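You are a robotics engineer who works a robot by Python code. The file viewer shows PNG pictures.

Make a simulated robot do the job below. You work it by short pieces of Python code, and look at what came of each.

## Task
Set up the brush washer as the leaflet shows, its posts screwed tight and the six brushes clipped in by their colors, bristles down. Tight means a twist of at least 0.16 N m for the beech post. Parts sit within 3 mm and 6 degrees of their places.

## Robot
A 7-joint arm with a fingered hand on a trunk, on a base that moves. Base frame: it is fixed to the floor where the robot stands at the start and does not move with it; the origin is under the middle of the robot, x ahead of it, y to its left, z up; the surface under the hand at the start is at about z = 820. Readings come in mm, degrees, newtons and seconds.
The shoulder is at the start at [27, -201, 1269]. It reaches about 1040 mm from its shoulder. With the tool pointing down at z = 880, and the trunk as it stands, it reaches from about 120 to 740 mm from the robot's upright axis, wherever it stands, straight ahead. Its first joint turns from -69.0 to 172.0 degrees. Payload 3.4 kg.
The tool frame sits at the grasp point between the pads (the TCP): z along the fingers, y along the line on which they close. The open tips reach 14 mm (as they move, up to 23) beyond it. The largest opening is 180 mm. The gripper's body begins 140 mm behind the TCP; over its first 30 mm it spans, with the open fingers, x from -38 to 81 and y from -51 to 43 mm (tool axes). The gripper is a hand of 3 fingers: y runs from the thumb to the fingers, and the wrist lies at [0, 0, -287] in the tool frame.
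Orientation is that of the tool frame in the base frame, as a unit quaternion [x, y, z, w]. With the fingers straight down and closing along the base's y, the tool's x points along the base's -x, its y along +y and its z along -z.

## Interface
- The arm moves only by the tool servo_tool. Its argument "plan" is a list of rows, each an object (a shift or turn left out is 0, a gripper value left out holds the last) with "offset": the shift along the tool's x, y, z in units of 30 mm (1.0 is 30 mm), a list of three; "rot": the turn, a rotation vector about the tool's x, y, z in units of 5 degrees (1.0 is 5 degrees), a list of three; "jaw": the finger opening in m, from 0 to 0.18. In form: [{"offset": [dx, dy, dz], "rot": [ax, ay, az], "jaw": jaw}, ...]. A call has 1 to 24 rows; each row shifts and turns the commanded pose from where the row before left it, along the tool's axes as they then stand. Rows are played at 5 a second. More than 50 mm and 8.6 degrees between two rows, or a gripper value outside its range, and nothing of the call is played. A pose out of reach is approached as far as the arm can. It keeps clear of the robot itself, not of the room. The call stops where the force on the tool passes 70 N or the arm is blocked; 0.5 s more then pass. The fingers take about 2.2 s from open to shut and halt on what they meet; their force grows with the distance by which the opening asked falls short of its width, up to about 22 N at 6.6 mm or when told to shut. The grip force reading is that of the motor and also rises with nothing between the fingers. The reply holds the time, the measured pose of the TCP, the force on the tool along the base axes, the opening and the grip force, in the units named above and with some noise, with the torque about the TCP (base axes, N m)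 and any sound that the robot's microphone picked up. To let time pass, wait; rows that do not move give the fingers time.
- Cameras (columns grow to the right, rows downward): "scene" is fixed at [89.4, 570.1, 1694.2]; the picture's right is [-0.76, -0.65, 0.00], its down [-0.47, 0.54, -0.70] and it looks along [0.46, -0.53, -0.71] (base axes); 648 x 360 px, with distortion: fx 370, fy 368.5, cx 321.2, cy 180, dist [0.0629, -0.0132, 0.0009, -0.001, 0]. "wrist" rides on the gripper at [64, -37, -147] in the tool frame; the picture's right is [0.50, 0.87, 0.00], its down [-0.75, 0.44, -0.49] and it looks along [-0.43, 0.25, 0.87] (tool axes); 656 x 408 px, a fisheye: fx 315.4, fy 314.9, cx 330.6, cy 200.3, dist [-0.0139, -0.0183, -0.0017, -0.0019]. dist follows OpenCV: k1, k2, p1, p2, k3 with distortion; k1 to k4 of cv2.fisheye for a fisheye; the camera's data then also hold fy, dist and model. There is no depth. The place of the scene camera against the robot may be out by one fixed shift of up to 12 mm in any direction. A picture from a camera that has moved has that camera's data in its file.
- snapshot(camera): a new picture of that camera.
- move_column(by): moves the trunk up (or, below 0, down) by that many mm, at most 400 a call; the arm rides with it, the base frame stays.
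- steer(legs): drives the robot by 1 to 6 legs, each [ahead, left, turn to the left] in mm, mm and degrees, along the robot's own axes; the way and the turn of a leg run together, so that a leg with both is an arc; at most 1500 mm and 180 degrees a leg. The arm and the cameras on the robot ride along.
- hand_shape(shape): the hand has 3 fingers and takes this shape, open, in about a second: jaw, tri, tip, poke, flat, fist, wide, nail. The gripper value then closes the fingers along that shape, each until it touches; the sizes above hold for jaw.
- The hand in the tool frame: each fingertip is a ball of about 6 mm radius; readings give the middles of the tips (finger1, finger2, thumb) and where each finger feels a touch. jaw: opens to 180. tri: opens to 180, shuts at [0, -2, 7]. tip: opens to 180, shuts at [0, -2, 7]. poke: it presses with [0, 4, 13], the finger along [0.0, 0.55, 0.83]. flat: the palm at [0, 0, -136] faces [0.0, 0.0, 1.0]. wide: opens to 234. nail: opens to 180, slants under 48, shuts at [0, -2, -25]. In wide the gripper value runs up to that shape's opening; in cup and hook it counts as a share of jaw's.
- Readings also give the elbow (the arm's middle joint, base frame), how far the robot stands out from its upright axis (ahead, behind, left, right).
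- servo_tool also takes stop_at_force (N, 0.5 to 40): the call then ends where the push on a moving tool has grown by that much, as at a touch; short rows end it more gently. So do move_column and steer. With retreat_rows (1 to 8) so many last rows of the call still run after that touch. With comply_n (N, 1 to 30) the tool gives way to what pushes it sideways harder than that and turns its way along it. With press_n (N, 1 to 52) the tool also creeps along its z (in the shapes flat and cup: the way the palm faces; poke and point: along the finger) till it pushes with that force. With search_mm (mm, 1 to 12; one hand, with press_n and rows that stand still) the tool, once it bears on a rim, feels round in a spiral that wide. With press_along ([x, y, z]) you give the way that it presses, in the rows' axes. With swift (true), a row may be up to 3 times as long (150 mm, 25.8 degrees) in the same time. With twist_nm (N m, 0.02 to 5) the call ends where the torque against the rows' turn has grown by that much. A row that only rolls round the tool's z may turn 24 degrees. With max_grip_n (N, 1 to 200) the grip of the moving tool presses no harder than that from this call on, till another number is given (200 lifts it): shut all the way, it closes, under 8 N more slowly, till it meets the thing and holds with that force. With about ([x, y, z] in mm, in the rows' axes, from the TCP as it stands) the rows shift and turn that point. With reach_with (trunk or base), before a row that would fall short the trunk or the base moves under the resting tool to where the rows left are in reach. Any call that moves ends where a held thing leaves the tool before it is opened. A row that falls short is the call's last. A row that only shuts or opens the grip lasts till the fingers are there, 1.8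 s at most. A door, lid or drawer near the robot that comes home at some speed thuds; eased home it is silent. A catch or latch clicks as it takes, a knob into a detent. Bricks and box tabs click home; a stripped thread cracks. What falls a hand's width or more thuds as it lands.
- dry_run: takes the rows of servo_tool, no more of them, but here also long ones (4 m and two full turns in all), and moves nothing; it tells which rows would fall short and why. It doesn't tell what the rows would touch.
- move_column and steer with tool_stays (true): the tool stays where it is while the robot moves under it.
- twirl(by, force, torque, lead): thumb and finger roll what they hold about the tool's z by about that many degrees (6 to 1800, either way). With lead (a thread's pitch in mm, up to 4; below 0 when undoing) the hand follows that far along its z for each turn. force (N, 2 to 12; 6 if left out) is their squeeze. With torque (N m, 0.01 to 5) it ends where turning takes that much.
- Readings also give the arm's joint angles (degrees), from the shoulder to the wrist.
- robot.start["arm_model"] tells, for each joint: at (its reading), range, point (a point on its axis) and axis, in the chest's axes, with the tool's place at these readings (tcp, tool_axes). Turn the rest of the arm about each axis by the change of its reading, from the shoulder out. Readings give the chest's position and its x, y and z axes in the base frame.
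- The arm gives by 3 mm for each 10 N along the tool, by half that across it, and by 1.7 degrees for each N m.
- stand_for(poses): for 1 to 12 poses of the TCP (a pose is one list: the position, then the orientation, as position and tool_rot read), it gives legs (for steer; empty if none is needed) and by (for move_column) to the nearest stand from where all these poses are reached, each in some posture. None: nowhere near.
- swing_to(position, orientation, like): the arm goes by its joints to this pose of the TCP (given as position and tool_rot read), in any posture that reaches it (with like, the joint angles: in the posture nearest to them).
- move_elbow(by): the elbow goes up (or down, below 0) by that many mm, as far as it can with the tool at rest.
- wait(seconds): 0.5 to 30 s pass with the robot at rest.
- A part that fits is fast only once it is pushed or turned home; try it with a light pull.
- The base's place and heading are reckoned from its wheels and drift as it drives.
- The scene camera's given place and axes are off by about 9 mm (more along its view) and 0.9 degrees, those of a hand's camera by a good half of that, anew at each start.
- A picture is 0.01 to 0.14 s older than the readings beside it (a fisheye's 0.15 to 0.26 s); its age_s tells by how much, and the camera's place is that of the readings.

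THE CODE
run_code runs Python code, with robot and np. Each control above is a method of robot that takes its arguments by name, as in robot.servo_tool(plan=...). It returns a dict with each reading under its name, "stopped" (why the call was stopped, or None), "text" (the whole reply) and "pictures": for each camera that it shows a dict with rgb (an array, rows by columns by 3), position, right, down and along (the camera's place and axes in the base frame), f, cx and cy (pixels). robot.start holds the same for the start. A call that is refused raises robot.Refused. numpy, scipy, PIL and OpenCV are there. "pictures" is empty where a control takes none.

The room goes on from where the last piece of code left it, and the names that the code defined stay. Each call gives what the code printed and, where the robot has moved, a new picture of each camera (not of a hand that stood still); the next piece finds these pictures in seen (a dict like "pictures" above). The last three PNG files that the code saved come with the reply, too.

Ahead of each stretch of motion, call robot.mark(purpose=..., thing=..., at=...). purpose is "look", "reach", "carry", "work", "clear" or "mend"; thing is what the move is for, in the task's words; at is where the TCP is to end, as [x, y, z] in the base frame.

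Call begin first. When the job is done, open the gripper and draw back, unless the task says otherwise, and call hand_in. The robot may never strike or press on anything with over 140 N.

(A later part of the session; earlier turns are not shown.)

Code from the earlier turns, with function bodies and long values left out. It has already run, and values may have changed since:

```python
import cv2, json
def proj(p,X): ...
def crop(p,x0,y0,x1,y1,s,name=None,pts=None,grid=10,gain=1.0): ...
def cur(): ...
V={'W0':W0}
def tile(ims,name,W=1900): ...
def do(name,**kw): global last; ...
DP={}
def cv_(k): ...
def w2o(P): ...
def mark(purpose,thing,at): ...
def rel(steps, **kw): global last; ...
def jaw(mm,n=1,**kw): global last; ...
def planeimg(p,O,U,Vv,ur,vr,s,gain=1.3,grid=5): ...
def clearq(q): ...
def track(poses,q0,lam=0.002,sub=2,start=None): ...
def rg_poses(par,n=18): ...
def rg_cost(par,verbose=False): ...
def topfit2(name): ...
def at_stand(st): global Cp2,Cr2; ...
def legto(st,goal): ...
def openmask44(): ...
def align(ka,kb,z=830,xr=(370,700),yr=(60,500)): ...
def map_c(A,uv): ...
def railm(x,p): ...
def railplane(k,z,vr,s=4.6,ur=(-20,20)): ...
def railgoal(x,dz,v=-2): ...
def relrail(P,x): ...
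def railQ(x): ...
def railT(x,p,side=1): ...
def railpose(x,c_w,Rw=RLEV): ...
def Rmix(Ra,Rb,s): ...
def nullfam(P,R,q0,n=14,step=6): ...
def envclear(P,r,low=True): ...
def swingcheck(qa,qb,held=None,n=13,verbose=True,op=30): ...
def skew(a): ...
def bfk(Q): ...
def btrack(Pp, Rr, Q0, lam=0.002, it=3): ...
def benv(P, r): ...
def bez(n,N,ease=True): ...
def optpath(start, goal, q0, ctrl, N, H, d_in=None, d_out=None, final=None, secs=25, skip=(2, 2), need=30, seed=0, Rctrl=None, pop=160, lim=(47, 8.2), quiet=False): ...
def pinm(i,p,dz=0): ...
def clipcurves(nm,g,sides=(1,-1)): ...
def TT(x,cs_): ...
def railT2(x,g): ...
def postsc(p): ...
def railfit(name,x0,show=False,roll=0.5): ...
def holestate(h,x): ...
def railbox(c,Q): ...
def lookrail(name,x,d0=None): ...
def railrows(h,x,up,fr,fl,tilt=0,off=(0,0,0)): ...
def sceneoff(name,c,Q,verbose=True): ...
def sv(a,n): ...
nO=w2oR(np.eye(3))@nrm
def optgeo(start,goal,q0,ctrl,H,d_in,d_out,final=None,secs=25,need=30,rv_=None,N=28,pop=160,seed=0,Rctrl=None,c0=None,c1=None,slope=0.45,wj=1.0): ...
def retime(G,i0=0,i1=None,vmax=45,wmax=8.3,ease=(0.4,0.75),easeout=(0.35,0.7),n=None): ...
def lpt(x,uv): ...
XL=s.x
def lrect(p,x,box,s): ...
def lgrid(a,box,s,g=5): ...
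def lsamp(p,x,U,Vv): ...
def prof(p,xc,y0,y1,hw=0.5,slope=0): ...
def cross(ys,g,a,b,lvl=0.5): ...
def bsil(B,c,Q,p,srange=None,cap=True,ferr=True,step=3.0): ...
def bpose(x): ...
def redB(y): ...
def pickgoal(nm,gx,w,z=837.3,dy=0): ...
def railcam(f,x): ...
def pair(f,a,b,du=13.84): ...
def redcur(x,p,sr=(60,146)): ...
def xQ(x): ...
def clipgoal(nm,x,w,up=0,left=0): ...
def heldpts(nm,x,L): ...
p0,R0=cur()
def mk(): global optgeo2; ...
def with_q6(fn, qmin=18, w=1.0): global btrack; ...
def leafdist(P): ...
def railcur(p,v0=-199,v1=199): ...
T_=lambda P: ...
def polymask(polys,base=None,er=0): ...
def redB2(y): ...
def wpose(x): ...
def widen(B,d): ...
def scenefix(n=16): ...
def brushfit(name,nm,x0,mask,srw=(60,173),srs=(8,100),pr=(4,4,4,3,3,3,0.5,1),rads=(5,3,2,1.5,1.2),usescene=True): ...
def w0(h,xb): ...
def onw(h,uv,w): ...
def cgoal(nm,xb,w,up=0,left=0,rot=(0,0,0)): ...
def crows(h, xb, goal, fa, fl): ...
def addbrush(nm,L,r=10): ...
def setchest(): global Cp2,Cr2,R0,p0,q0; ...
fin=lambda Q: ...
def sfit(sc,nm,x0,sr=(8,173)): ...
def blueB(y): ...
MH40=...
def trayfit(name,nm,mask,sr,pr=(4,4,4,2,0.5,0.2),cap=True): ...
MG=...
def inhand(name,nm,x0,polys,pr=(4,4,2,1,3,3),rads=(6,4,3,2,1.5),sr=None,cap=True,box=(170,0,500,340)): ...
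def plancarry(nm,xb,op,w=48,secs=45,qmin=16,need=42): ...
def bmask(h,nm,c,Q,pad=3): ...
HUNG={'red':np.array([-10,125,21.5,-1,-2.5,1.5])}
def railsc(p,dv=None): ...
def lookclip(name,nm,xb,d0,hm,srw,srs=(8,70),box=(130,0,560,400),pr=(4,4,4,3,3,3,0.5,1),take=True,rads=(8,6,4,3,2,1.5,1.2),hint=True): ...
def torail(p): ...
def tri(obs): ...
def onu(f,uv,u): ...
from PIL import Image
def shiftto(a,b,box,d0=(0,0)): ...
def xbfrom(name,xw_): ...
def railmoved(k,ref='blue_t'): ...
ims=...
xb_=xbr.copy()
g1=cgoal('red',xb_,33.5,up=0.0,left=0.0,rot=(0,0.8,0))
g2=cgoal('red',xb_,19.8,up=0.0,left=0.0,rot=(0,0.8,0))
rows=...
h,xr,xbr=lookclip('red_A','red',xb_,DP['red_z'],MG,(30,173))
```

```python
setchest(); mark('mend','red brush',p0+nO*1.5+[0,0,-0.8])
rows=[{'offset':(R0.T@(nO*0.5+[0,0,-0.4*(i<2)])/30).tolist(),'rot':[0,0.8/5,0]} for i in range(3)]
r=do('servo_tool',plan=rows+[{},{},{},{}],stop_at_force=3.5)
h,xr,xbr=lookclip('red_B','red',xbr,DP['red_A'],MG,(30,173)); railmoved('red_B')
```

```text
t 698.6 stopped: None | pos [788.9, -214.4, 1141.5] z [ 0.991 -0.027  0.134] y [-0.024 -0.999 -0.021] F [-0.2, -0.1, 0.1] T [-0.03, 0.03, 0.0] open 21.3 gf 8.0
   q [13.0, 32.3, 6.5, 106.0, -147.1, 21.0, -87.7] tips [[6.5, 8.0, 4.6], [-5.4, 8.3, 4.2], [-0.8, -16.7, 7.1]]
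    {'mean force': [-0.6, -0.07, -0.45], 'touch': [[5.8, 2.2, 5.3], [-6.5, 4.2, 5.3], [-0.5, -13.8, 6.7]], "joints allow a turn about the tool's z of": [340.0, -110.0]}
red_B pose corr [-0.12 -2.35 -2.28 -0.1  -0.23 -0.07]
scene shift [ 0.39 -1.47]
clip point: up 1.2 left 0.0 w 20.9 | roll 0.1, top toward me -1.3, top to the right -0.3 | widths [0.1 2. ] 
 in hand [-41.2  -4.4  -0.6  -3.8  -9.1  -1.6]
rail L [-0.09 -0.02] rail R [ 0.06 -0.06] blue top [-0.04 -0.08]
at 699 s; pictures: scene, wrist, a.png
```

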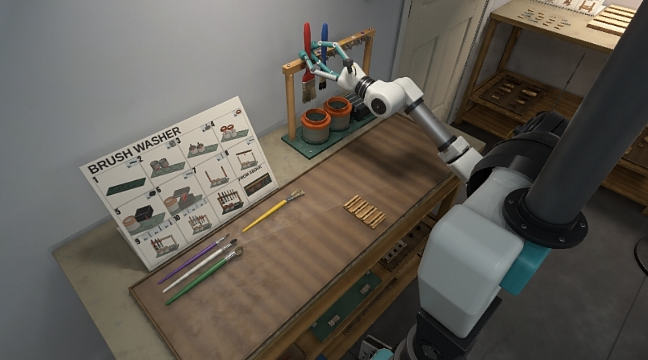

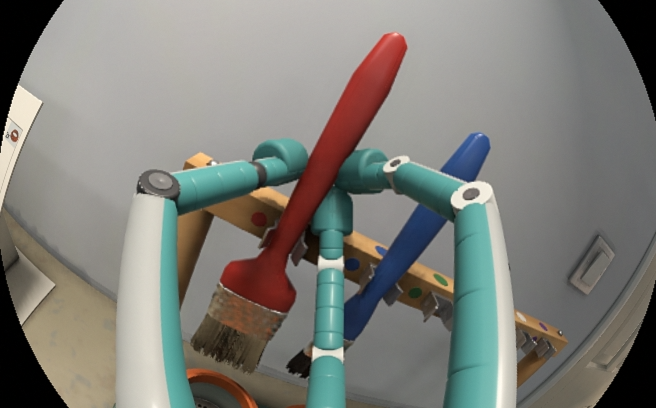

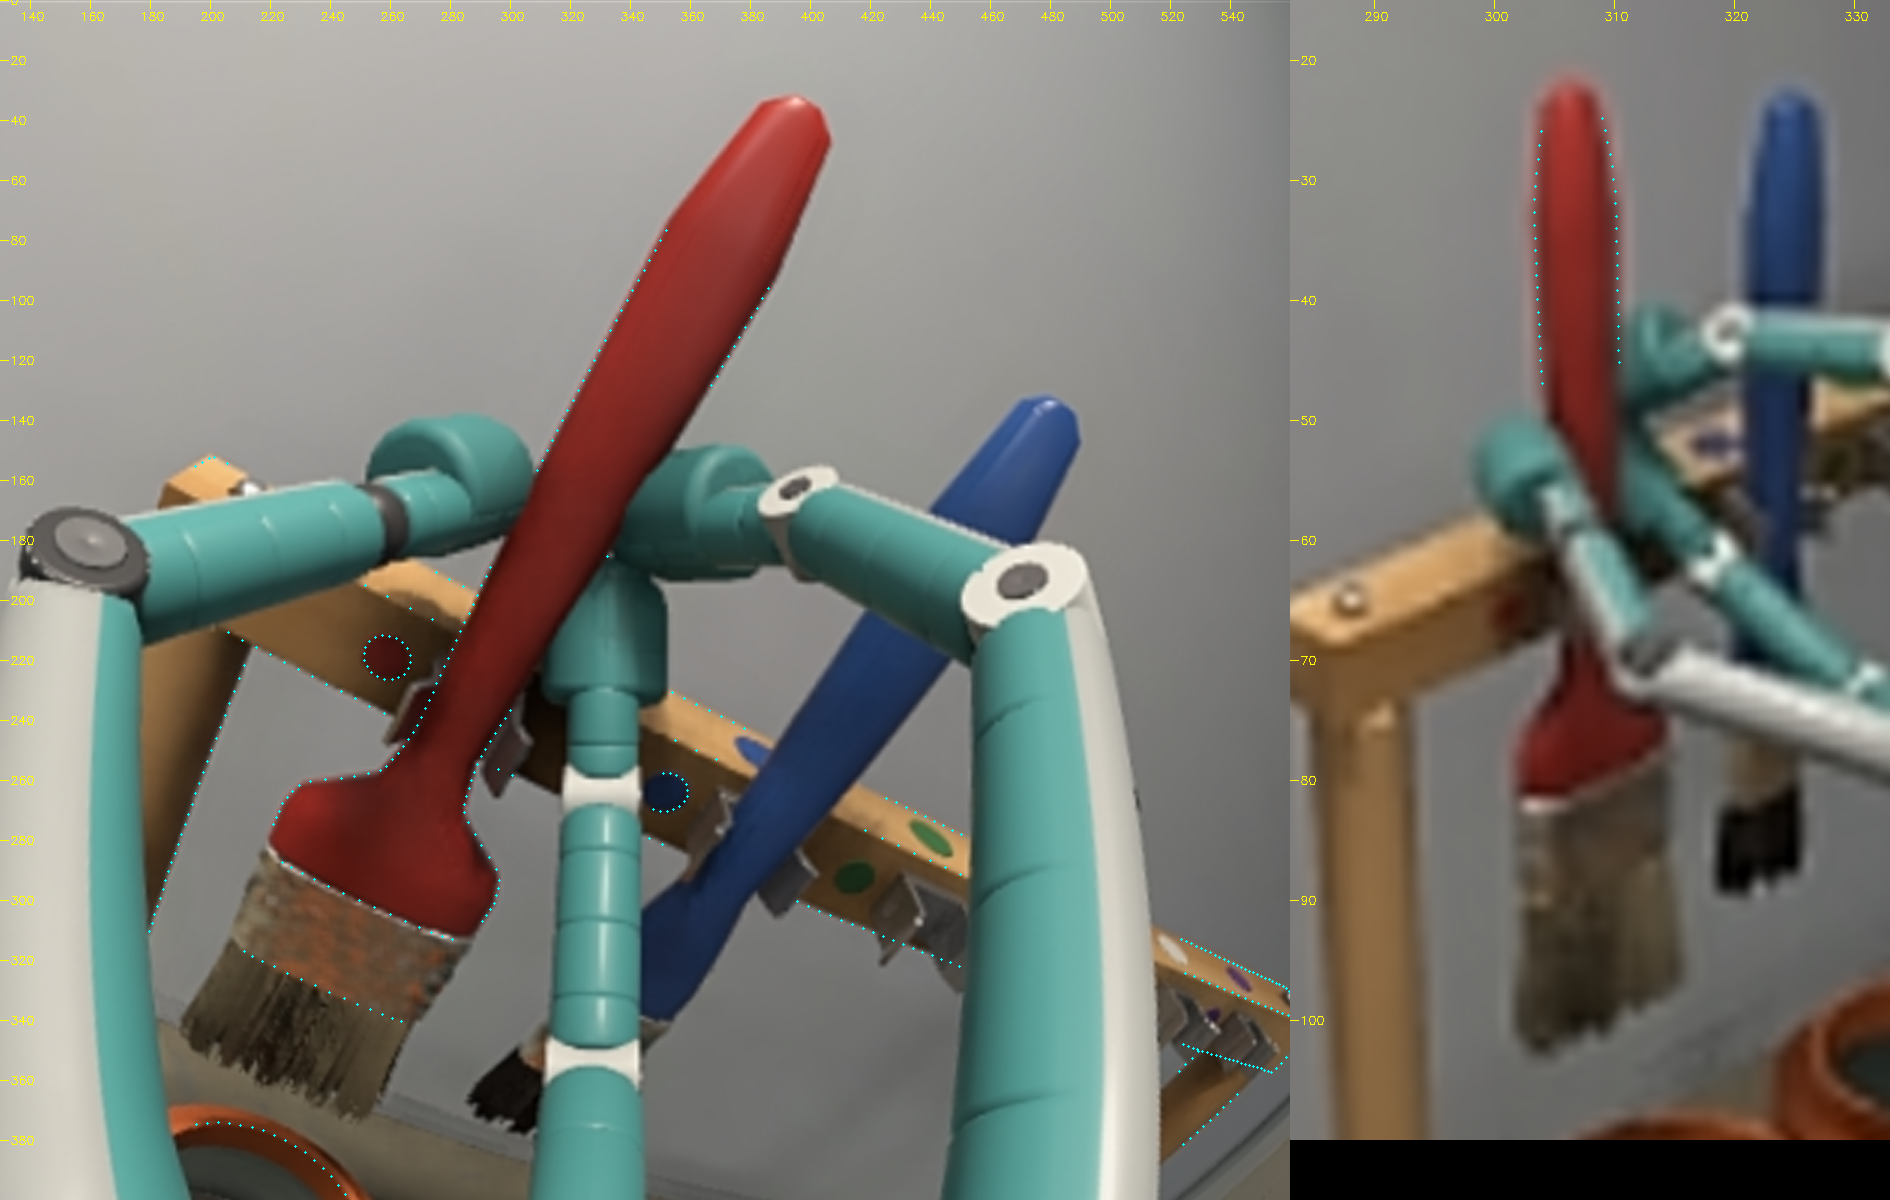

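```python
mark('mend','red brush',cur()[0])
r=do('servo_tool',plan=[{'jaw':0.013},{},{},{}],max_grip_n=18)
h,xr,xbr=lookclip('red_C','red',xbr,DP['red_B'],MG,(30,173)); railmoved('red_C')
```

```text
t 699.6 stopped: None | pos [789.1, -214.4, 1141.3] z [ 0.991 -0.027  0.131] y [-0.024 -0.999 -0.021] F [-0.7, 0.3, -1.2] T [-0.05, 0.04, 0.04] open 20.9 gf 17.7
   q [13.0, 32.3, 6.5, 106.0, -147.1, 21.0, -87.7] tips [[3.6, 6.7, 4.1], [-3.6, 7.6, 3.5], [-0.4, -15.4, 6.0]]
    {'mean force': [-0.49, -0.1, -0.32], 'touch': [[3.3, 5.0, 3.9], [-3.3, 5.4, 3.7], [-0.1, -13.1, 6.6]], "joints allow a turn about the tool's z of": [340.0, -110.0]}
red_C pose corr [-0.12 -2.41 -2.42 -0.11 -0.23 -0.08]
scene shift [ 0.43 -1.35]
clip point: up 1.1 left 0.0 w 21.2 | roll -1.3, top toward me -1.0, top to the right 0.3 | widths [0.1 1.5] 
 in hand [-40.9  -4.5  -1.   -5.3  -8.7  -1.1]
rail L [-0.05 -0.01] rail R [ 0.06 -0.05] blue top [-0.02 -0.08]
at 700 s; pictures: scene, wrist, a.png
```

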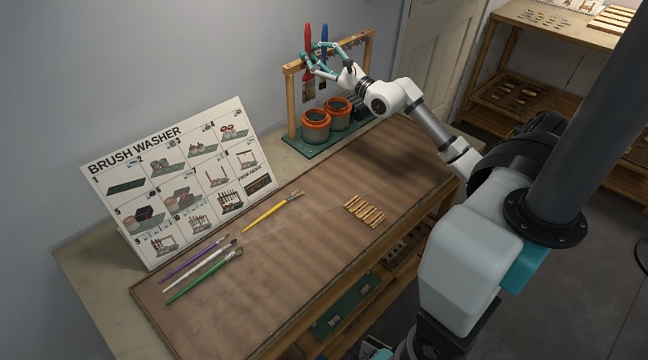

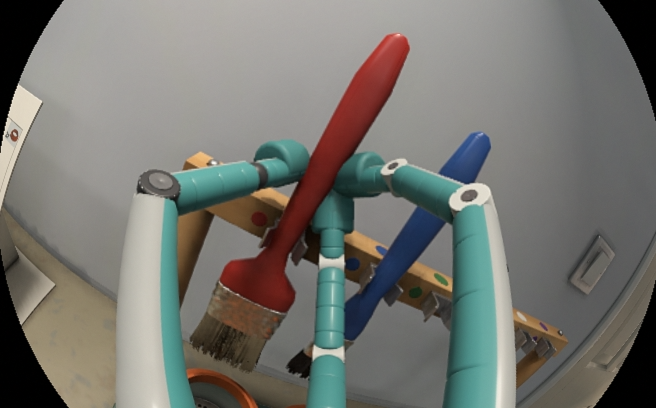

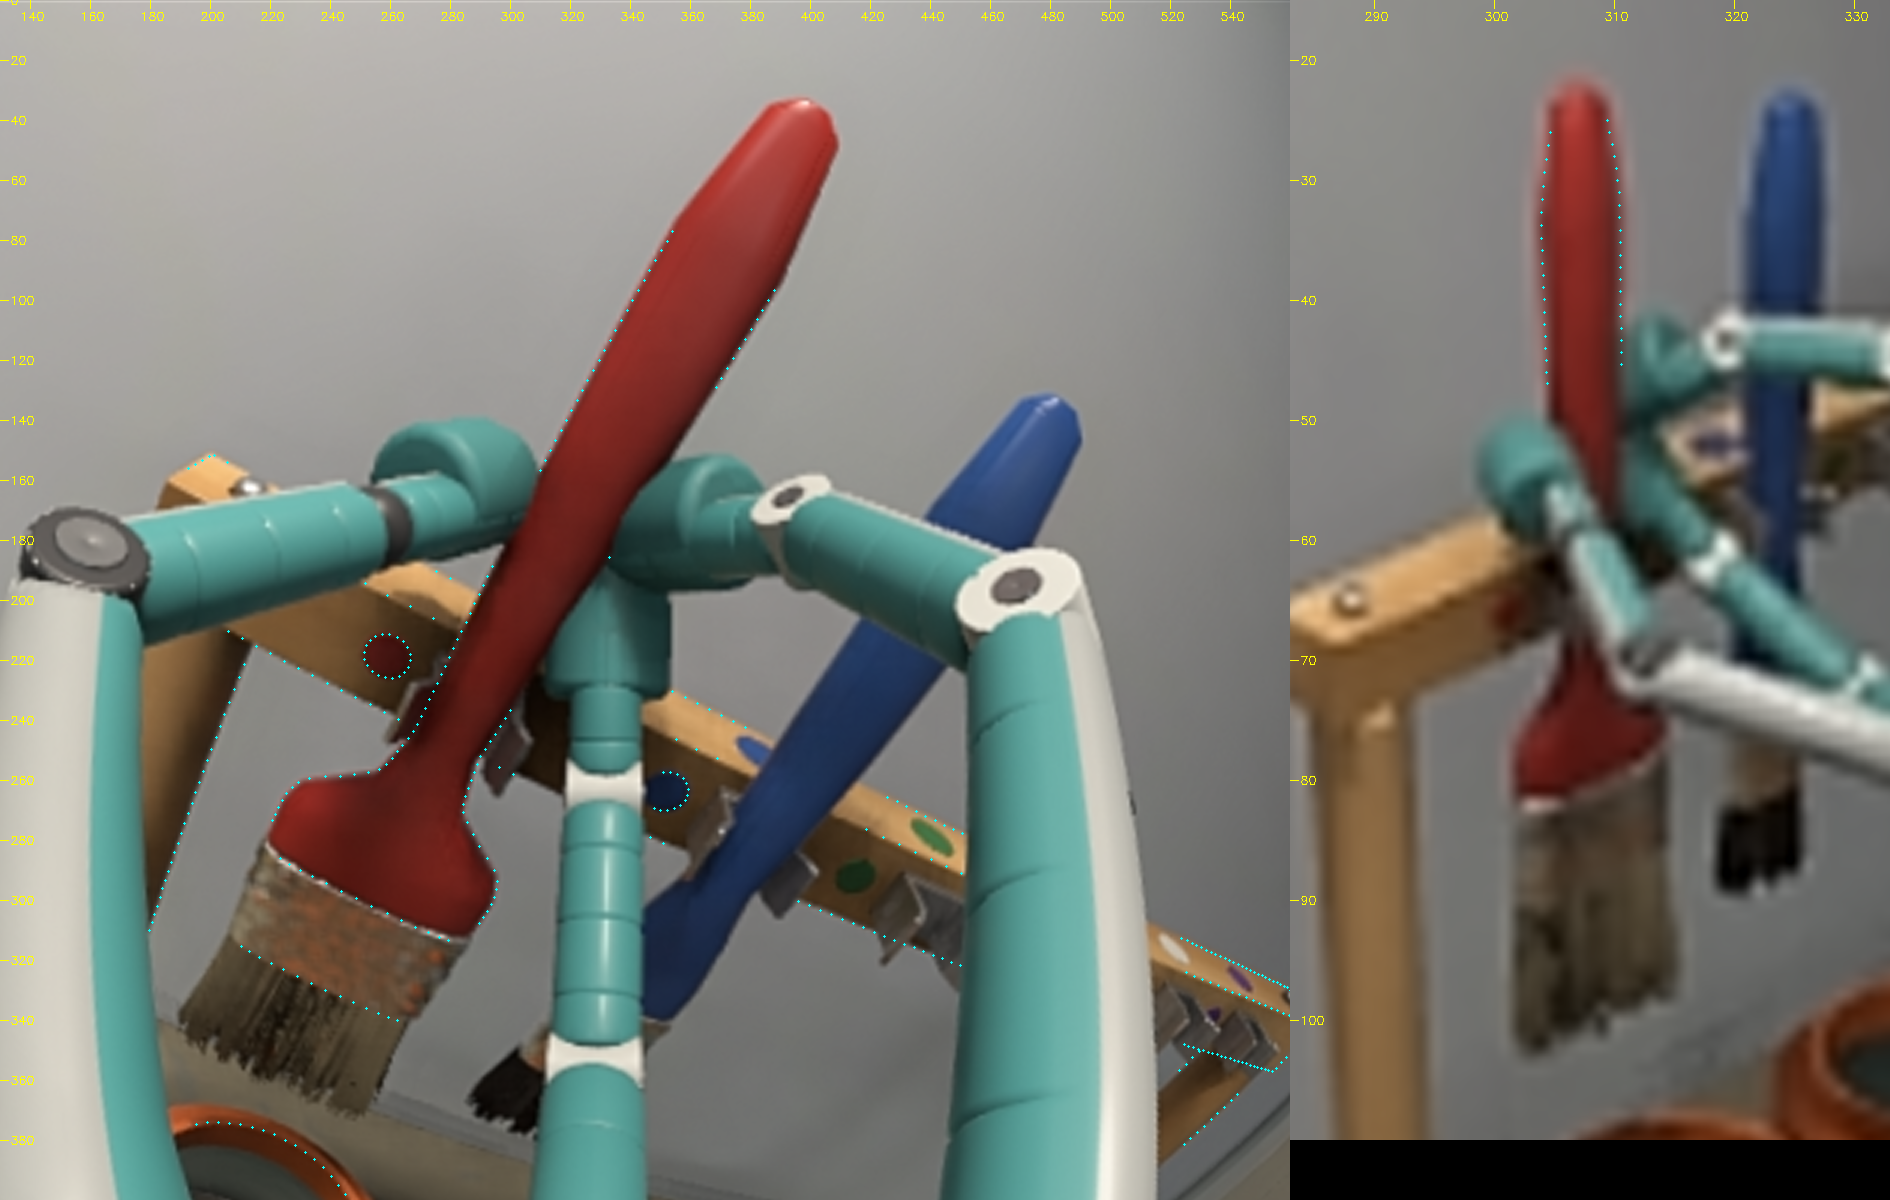

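```python
setchest(); mark('mend','red brush',p0+nO*1.5+[0,0,-1.6])
rows=[{'offset':(R0.T@(nO*0.75+[0,0,-0.8])/30).tolist(),'rot':[0,1.5/5,0]} for i in range(2)]
r=do('servo_tool',plan=rows+[{},{},{},{}])
h,xr,xbr=lookclip('red_D','red',xbr+[0,0,-2,0,-3,0],DP['red_C'],MG,(30,173)); railmoved('red_D')
```

```text
t 700.9 stopped: None | pos [789.9, -215.1, 1138.3] z [ 0.984 -0.023  0.176] y [-0.019 -1.    -0.02 ] F [1.7, 0.4, 0.0] T [0.01, -0.03, -0.01] open 20.4 gf 17.9
   q [12.5, 31.1, 6.2, 103.7, -143.6, 15.8, -92.7] tips [[3.6, 6.7, 4.1], [-4.2, 5.4, 4.1], [-0.4, -15.4, 6.0]]
    {'mean force': [-0.41, -0.3, 0.24], 'touch': [[2.8, 3.9, 3.8], None, [0.3, -13.5, 5.6]], "joints allow a turn about the tool's z of": [340.0, -100.0], 'heard': 'snap'}
red_D pose corr [-1.55 -1.61 -2.61 -0.2  -0.17 -0.11]
scene shift [ 0.52 -1.57]
clip point: up -0.3 left -0.2 w 21.8 | roll -1.2, top toward me -2.3, top to the right -0.2 | widths [0.1 1.9] 
 in hand [-40.1  -4.4  -4.8  -5.3 -12.7  -1.6]
rail L [-0.03 -0.02] rail R [0.03 0.  ] blue top [ 0.02 -0.06]
at 701 s; pictures: scene, wrist, a.png
```

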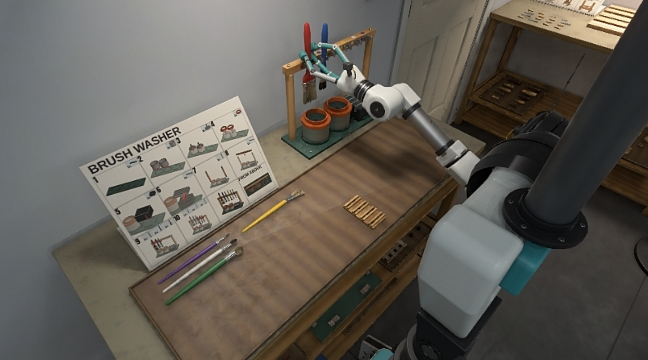

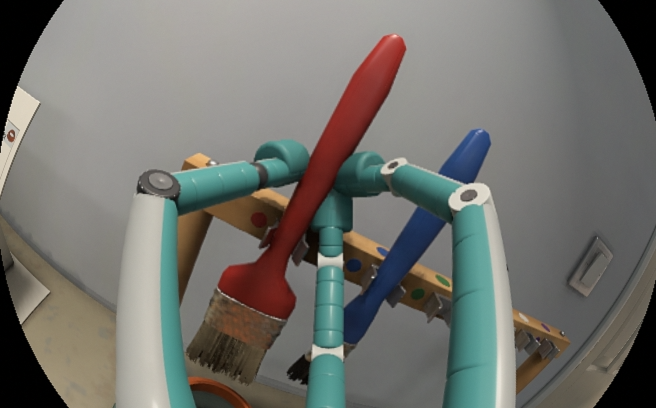

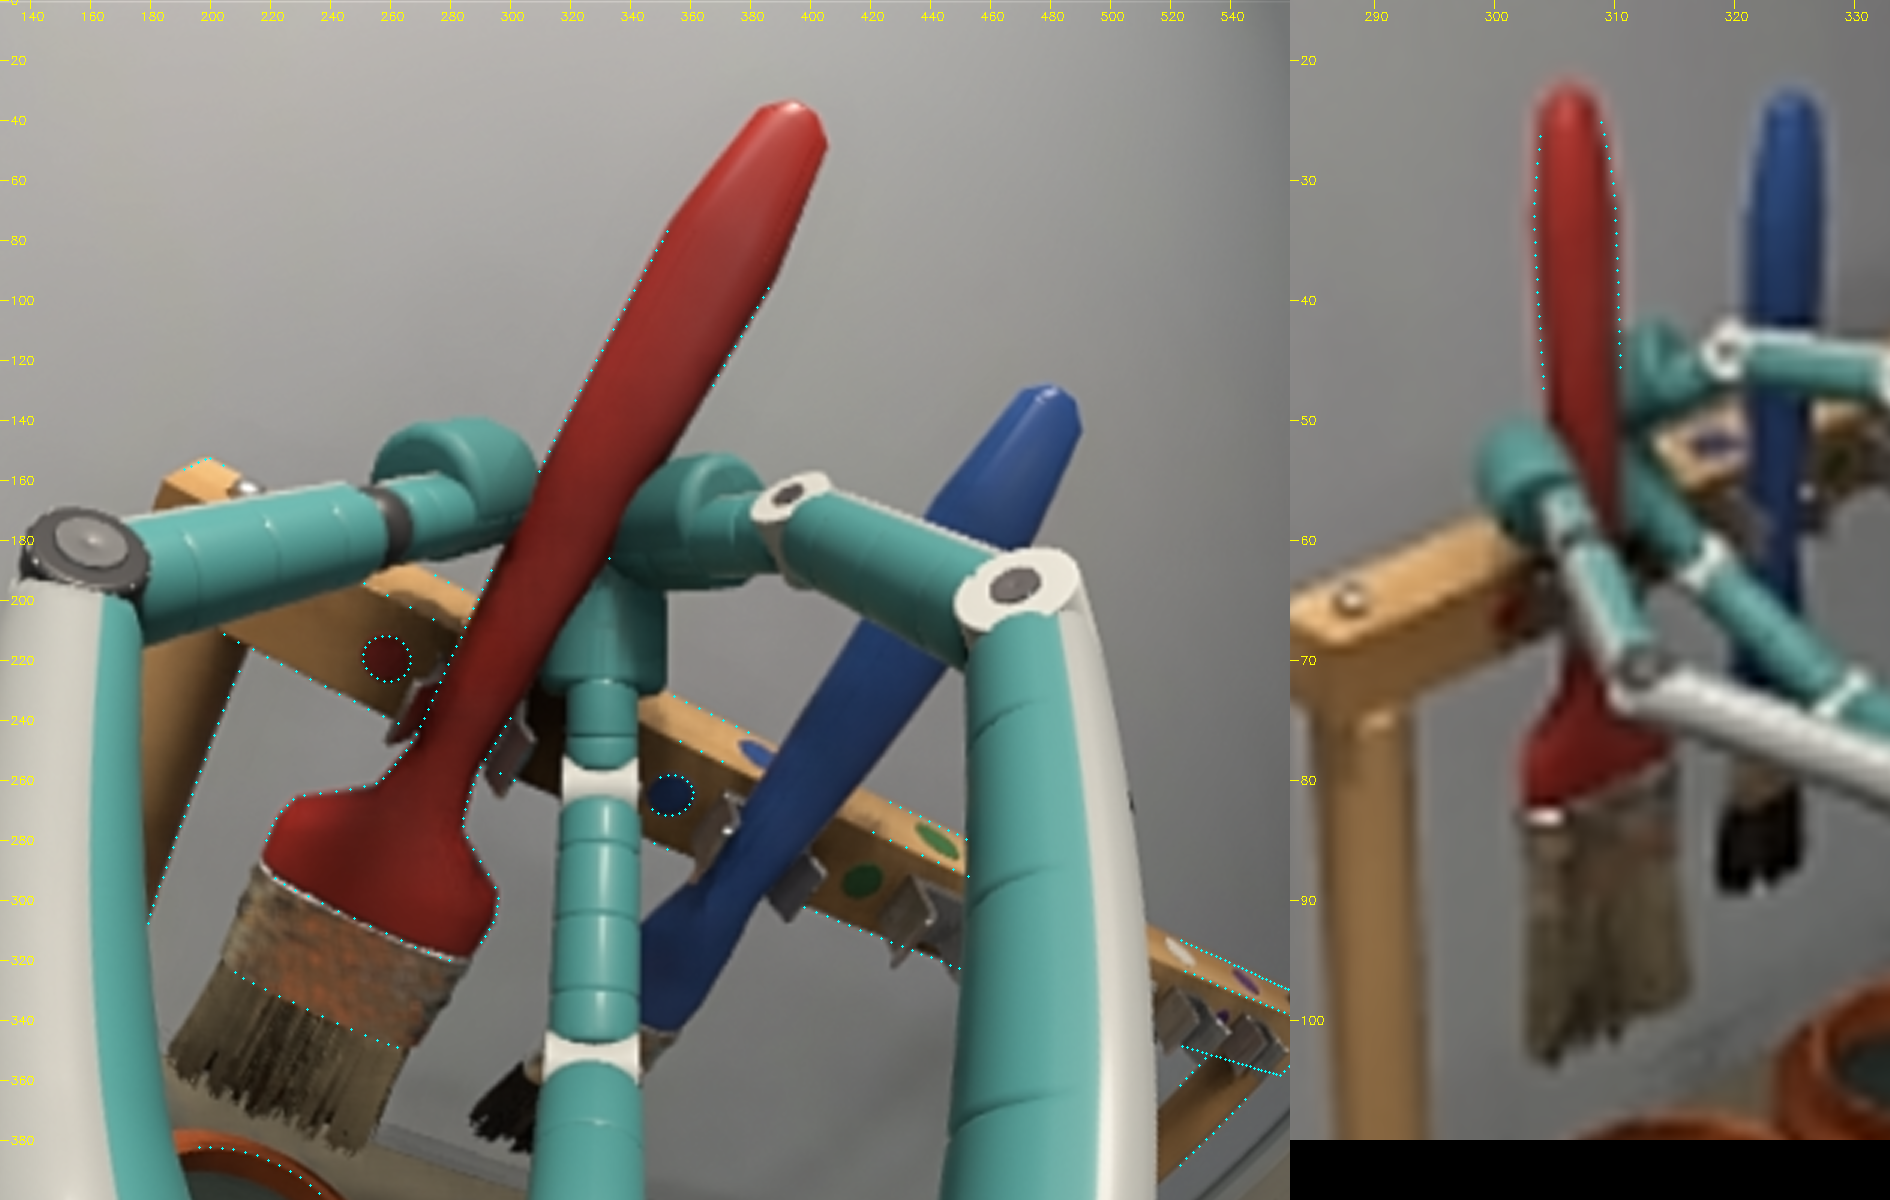

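```python
mark('clear','red brush',cur()[0])
r=jaw(40,2)
h,xr,xbr=lookclip('red_E','red',xbr,DP['red_D'],MH40,(30,173)); railmoved('red_E'); HUNG['red']=xr[:6].copy()
a=V['red_s']['sc']['rgb']; b=V['red_E']['sc']['rgb']; print('red top vs first snap',shiftto(a,b,(299,17,313,33)),'bristles',shiftto(a,b,(299,92,318,106)))
```

```text
t 702.8 stopped: None | pos [788.1, -215.3, 1139.2] z [ 0.984 -0.024  0.179] y [-0.021 -1.    -0.019] F [-1.6, 0.1, 3.6] T [-0.04, -0.05, 0.01] open 37.7 gf 0.1
   q [12.6, 31.0, 6.2, 103.7, -143.7, 15.8, -92.7] tips [[23.7, 13.0, 8.3], [-19.9, 13.3, 6.7], [0.4, -25.5, 8.3]]
    {'mean force': [-0.36, 0.2, 0.79], 'touch': [None, [-30.4, 14.9, 6.8], None], "joints allow a turn about the tool's z of": [340.0, -100.0]}
red_E pose corr [ 0.04 -2.34 -2.88 -0.22 -0.25 -0.06]
scene shift [ 0.47 -1.57]
clip point: up -0.4 left -0.3 w 21.9 | roll -0.8, top toward me -2.4, top to the right -0.2 | widths [0.1 1.9] 
 in hand [-41.4  -4.7  -4.9  -4.8 -12.9  -1.5]
rail L [-0.05 -0.02] rail R [ 0.05 -0.03] blue top [-0.02 -0.13]
red top vs first snap (array([ 0.06237317, -0.01241616]), np.float64(2.2596837727522003)) bristles (array([ 0.53862151, -0.35332789]), np.float64(40.72022101286193))
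at 703 s; pictures: scene, wrist, a.png
```

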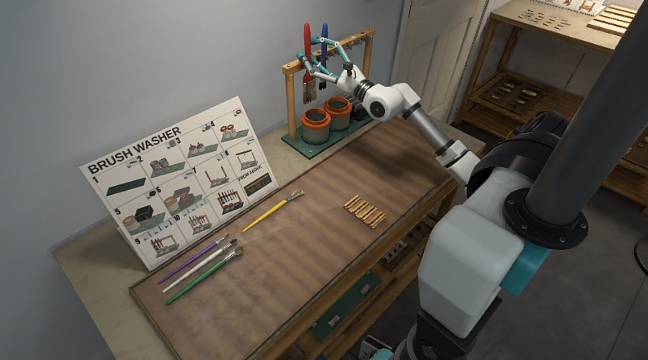

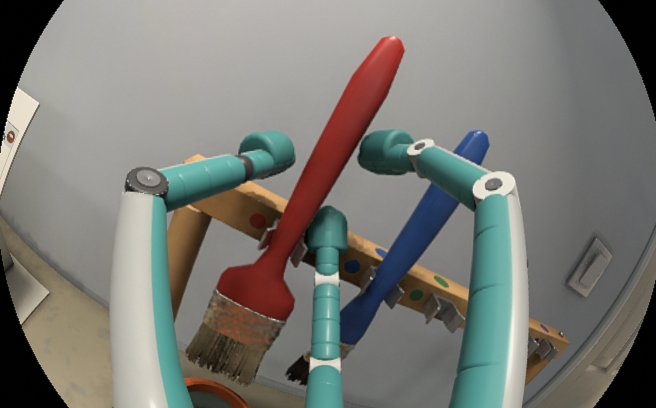

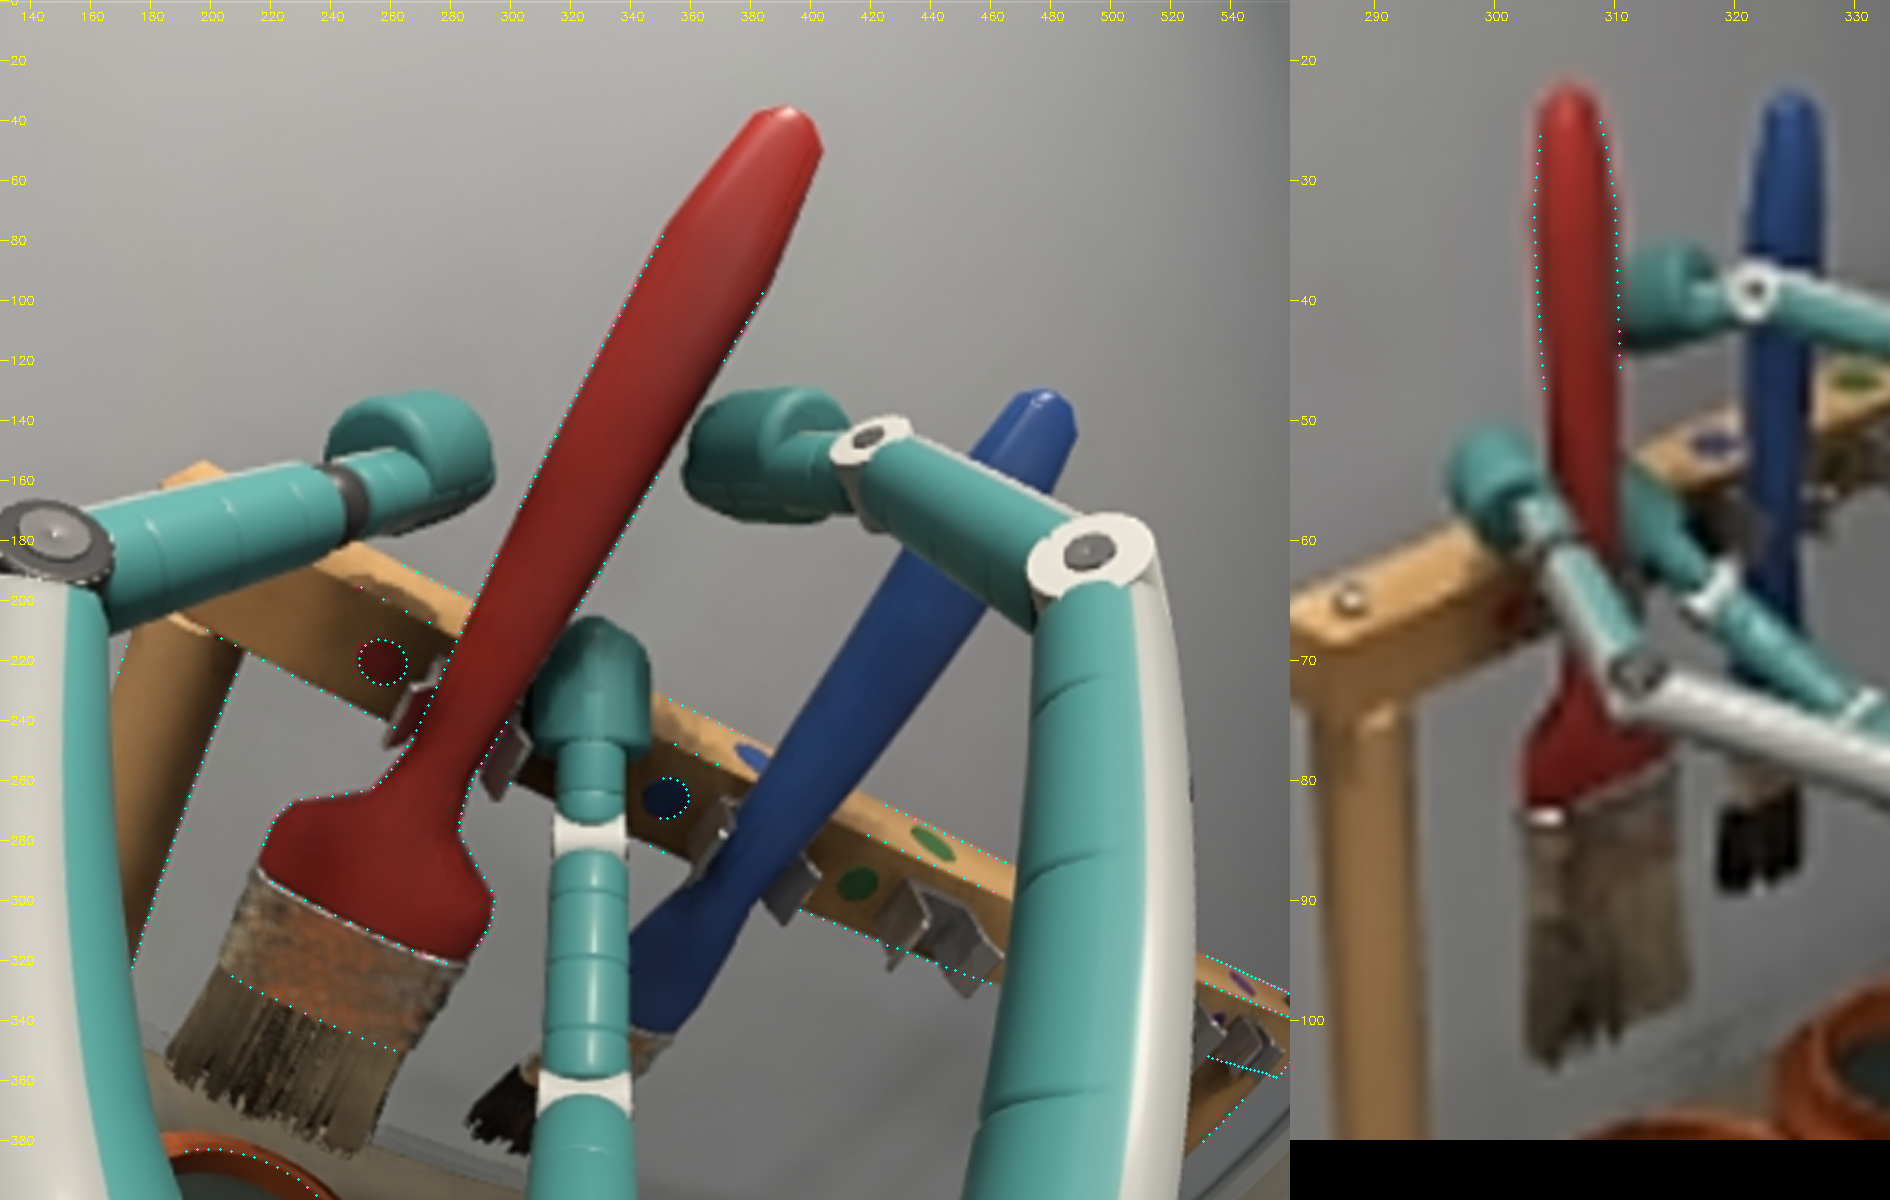

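```python
RB0={'green':((613,480),(603,315),15.5),'white':((644.5,467),(634,303),11),'purple':((672,462.5),(661,300),9.5),'yellow':((641,228),(630,70),12.3)}
for nm,(e,f,dia) in RB0.items():
    e=np.r_[e,828+dia/2]; f=np.r_[f,828+dia/2]; u=(f-e)/np.linalg.norm(f-e); out=[]
    for k in V:
        try: p=cv_(k)
        except Exception: continue
        P=np.array([e,e+u*110,e+u*111,e+u*215]); 
        if ((P-np.array(p['position']))@np.array(p['along'])<20).any(): continue
        uv=proj(p,P); ok=(uv[:,0]>8)&(uv[:,0]<648)&(uv[:,1]>5)&(uv[:,1]<403)&(np.hypot(uv[:,0]-330,uv[:,1]-200)<315)
        if ok[1] and np.linalg.norm(uv[2]-uv[1])>0.85: out.append((k,round(np.linalg.norm(uv[2]-uv[1]),2),int(ok[0]),int(ok[3])))
    print(nm,out)
```

```text
green [('W2', np.float64(0.86), 1, 1), ('pB_a', np.float64(0.9), 0, 1), ('pB_b', np.float64(1.01), 0, 1), ('pB_g', np.float64(1.06), 0, 1), ('pB_r', np.float64(1.05), 0, 1), ('pB_g2', np.float64(1.05), 0, 1), ('pB_g3', np.float64(1.05), 0, 1), ('pB_l', np.float64(1.03), 0, 1), ('pA_b', np.float64(1.02), 0, 1), ('pA_b2', np.float64(1.09), 0, 1), ('pA_g', np.float64(1.11), 0, 1), ('pA_g2', np.float64(1.11), 0, 1), ('blue_a', np.float64(1.33), 1, 1), ('blue_b', np.float64(1.42), 1, 1), ('blue_c', np.float64(1.41), 1, 1), ('blue_g', np.float64(1.4), 1, 1)]
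white [('W2', np.float64(0.86), 1, 1), ('pB_a', np.float64(0.87), 0, 1), ('pB_b', np.float64(0.97), 0, 1), ('pB_g', np.float64(1.02), 0, 1), ('pB_r', np.float64(1.01), 0, 1), ('pB_g2', np.float64(1.01), 0, 1), ('pB_g3', np.float64(1.01), 0, 1), ('pB_l', np.float64(0.99), 0, 1), ('pA_b', np.float64(0.99), 0, 1), ('pA_b2', np.float64(1.06), 0, 1), ('pA_g', np.float64(1.07), 0, 1), ('pA_g2', np.float64(1.07), 0, 1), ('blue_a', np.float64(1.22), 1, 1), ('blue_b', np.float64(1.29), 1, 1), ('blue_c', np.float64(1.28), 1, 1), ('blue_g', np.float64(1.28), 1, 1)]
purple [('pB_b', np.float64(0.92), 0, 1), ('pB_g', np.float64(0.96), 0, 1), ('pB_r', np.float64(0.95), 0, 1), ('pB_g2', np.float64(0.95), 0, 1), ('pB_g3', np.float64(0.95), 0, 1), ('pB_l', np.float64(0.94), 0, 1), ('pA_b', np.float64(0.95), 0, 1), ('pA_b2', np.float64(1.0), 0, 1), ('pA_g', np.float64(1.01), 0, 1), ('pA_g2', np.float64(1.01), 0, 1), ('r_b', np.float64(0.85), 1, 1), ('r_g', np.float64(0.87), 1, 1), ('blue_a', np.float64(1.16), 1, 1), ('blue_b', np.float64(1.24), 1, 1), ('blue_c', np.float64(1.23), 1, 1), ('blue_g', np.float64(1.22), 1, 1)]
yellow [('pB_g', np.float64(0.86), 1, 1), ('pB_r', np.float64(0.85), 1, 1), ('pB_g2', np.float64(0.86), 1, 1), ('pB_g3', np.float64(0.86), 1, 1), ('pA_b', np.float64(0.85), 1, 1), ('pA_b2', np.float64(0.89), 1, 1), ('pA_g', np.float64(0.89), 1, 1), ('pA_g2', np.float64(0.89), 1, 1), ('red_a', np.float64(1.22), 1, 1), ('red_b', np.float64(1.3), 1, 1), ('red_g', np.float64(1.3), 1, 1), ('red_g2', np.float64(1.3), 1, 1), ('red_l', np.float64(1.2), 1, 1), ('red_c', np.float64(1.29), 1, 1), ('red_d', np.float64(1.71), 1, 1), ('red_e', np.float64(1.72), 0, 1), ('red_f', np.float64(1.72), 0, 1), ('red_h', np.float64(1.72), 0, 1)]
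at 703 s; pictures: none, as the robot has not moved
```

```python
ims=[]
for nm,ks in (('green',('blue_a','blue_b','pB_a','r_l')),('white',('blue_a','blue_b','pB_a')),('purple',('blue_a','blue_b','r_l')),('yellow',('red_a','red_c','pA_g'))):
    e,f,dia=RB0[nm]; e=np.r_[e,828+dia/2]; f=np.r_[f,828+dia/2]; u=(e-f)/np.linalg.norm(f-e); y=np.cross([0,0,-1],u)
    for k in ks:
        im=planeimg(cv_(k),e,y,u,(-14,14),(-232,10),5.2,gain=1.4,grid=10); cv2.putText(im,k,(40,40),0,0.6,(255,0,0),2); ims.append(im)
o=np.hstack(ims); Image.fromarray(o).save('a.png'); print(o.shape)
Image.fromarray(crop(V['blue_a'],230,0,656,408,3.2,grid=20)).save('b.png')
```

```text
(1258, 1885, 3)
at 703 s; pictures: a.png, b.png
```

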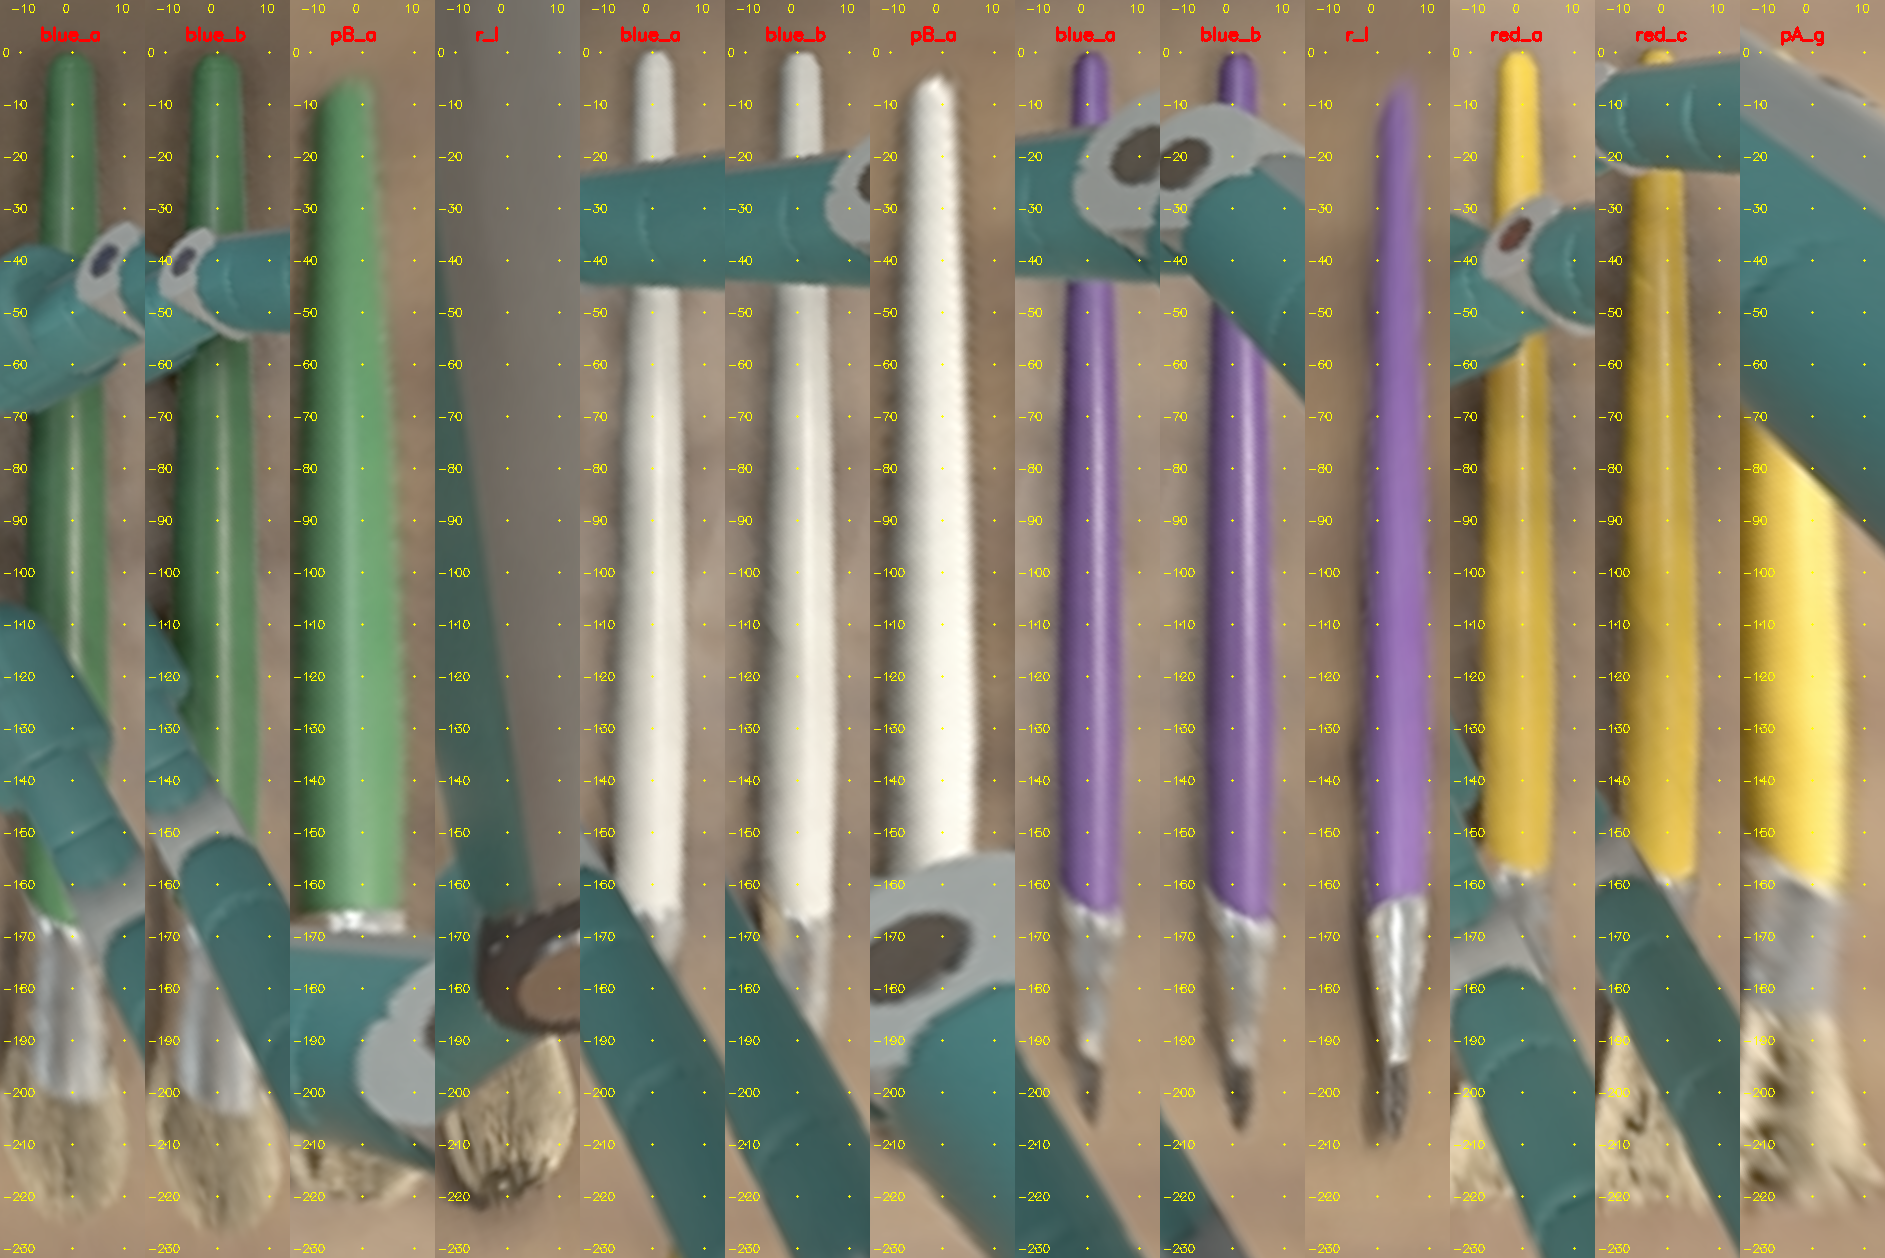

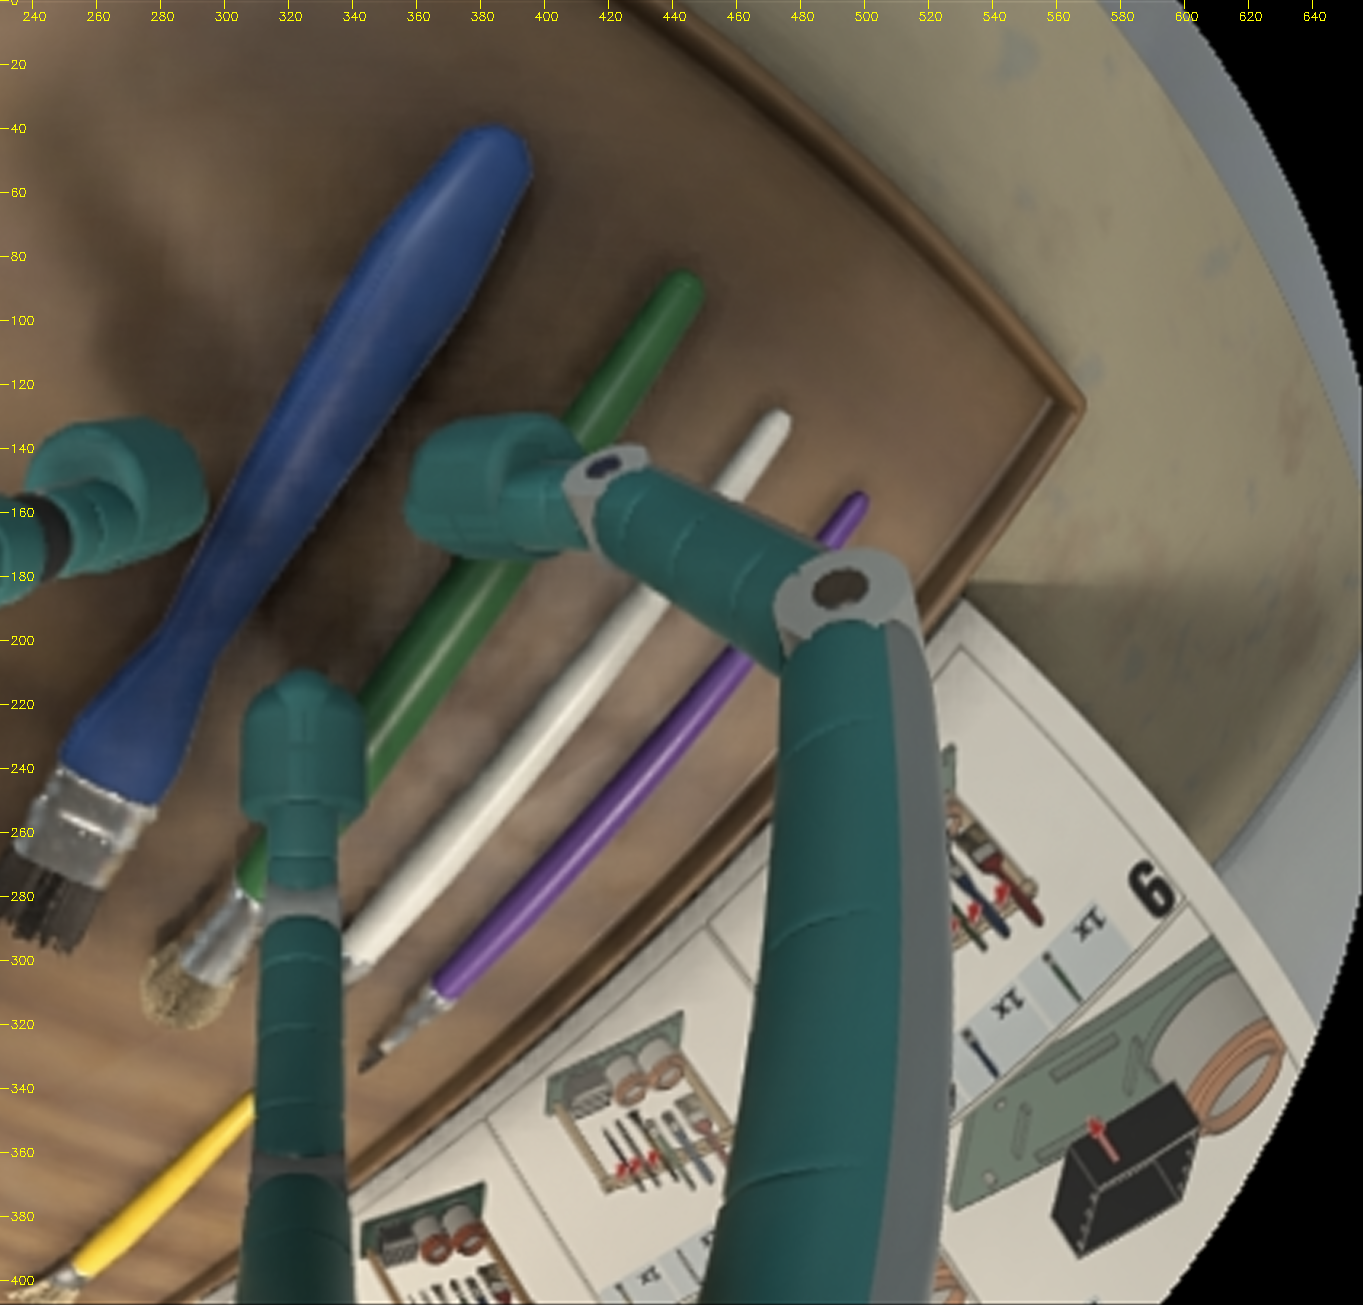

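```python
ims=[]
box=(225,205,310,290)
for k in ('red_a','red_b','red_l','red_c'):
    p=cv_(k); a=lrect(p,XL,box,10); ims.append(lgrid(255*(np.clip(a,0,255)/255)**(1/1.2),box,10,g=10))
tile(ims,'a.png',W=1750)
```

```text
at 703 s; pictures: a.png
```

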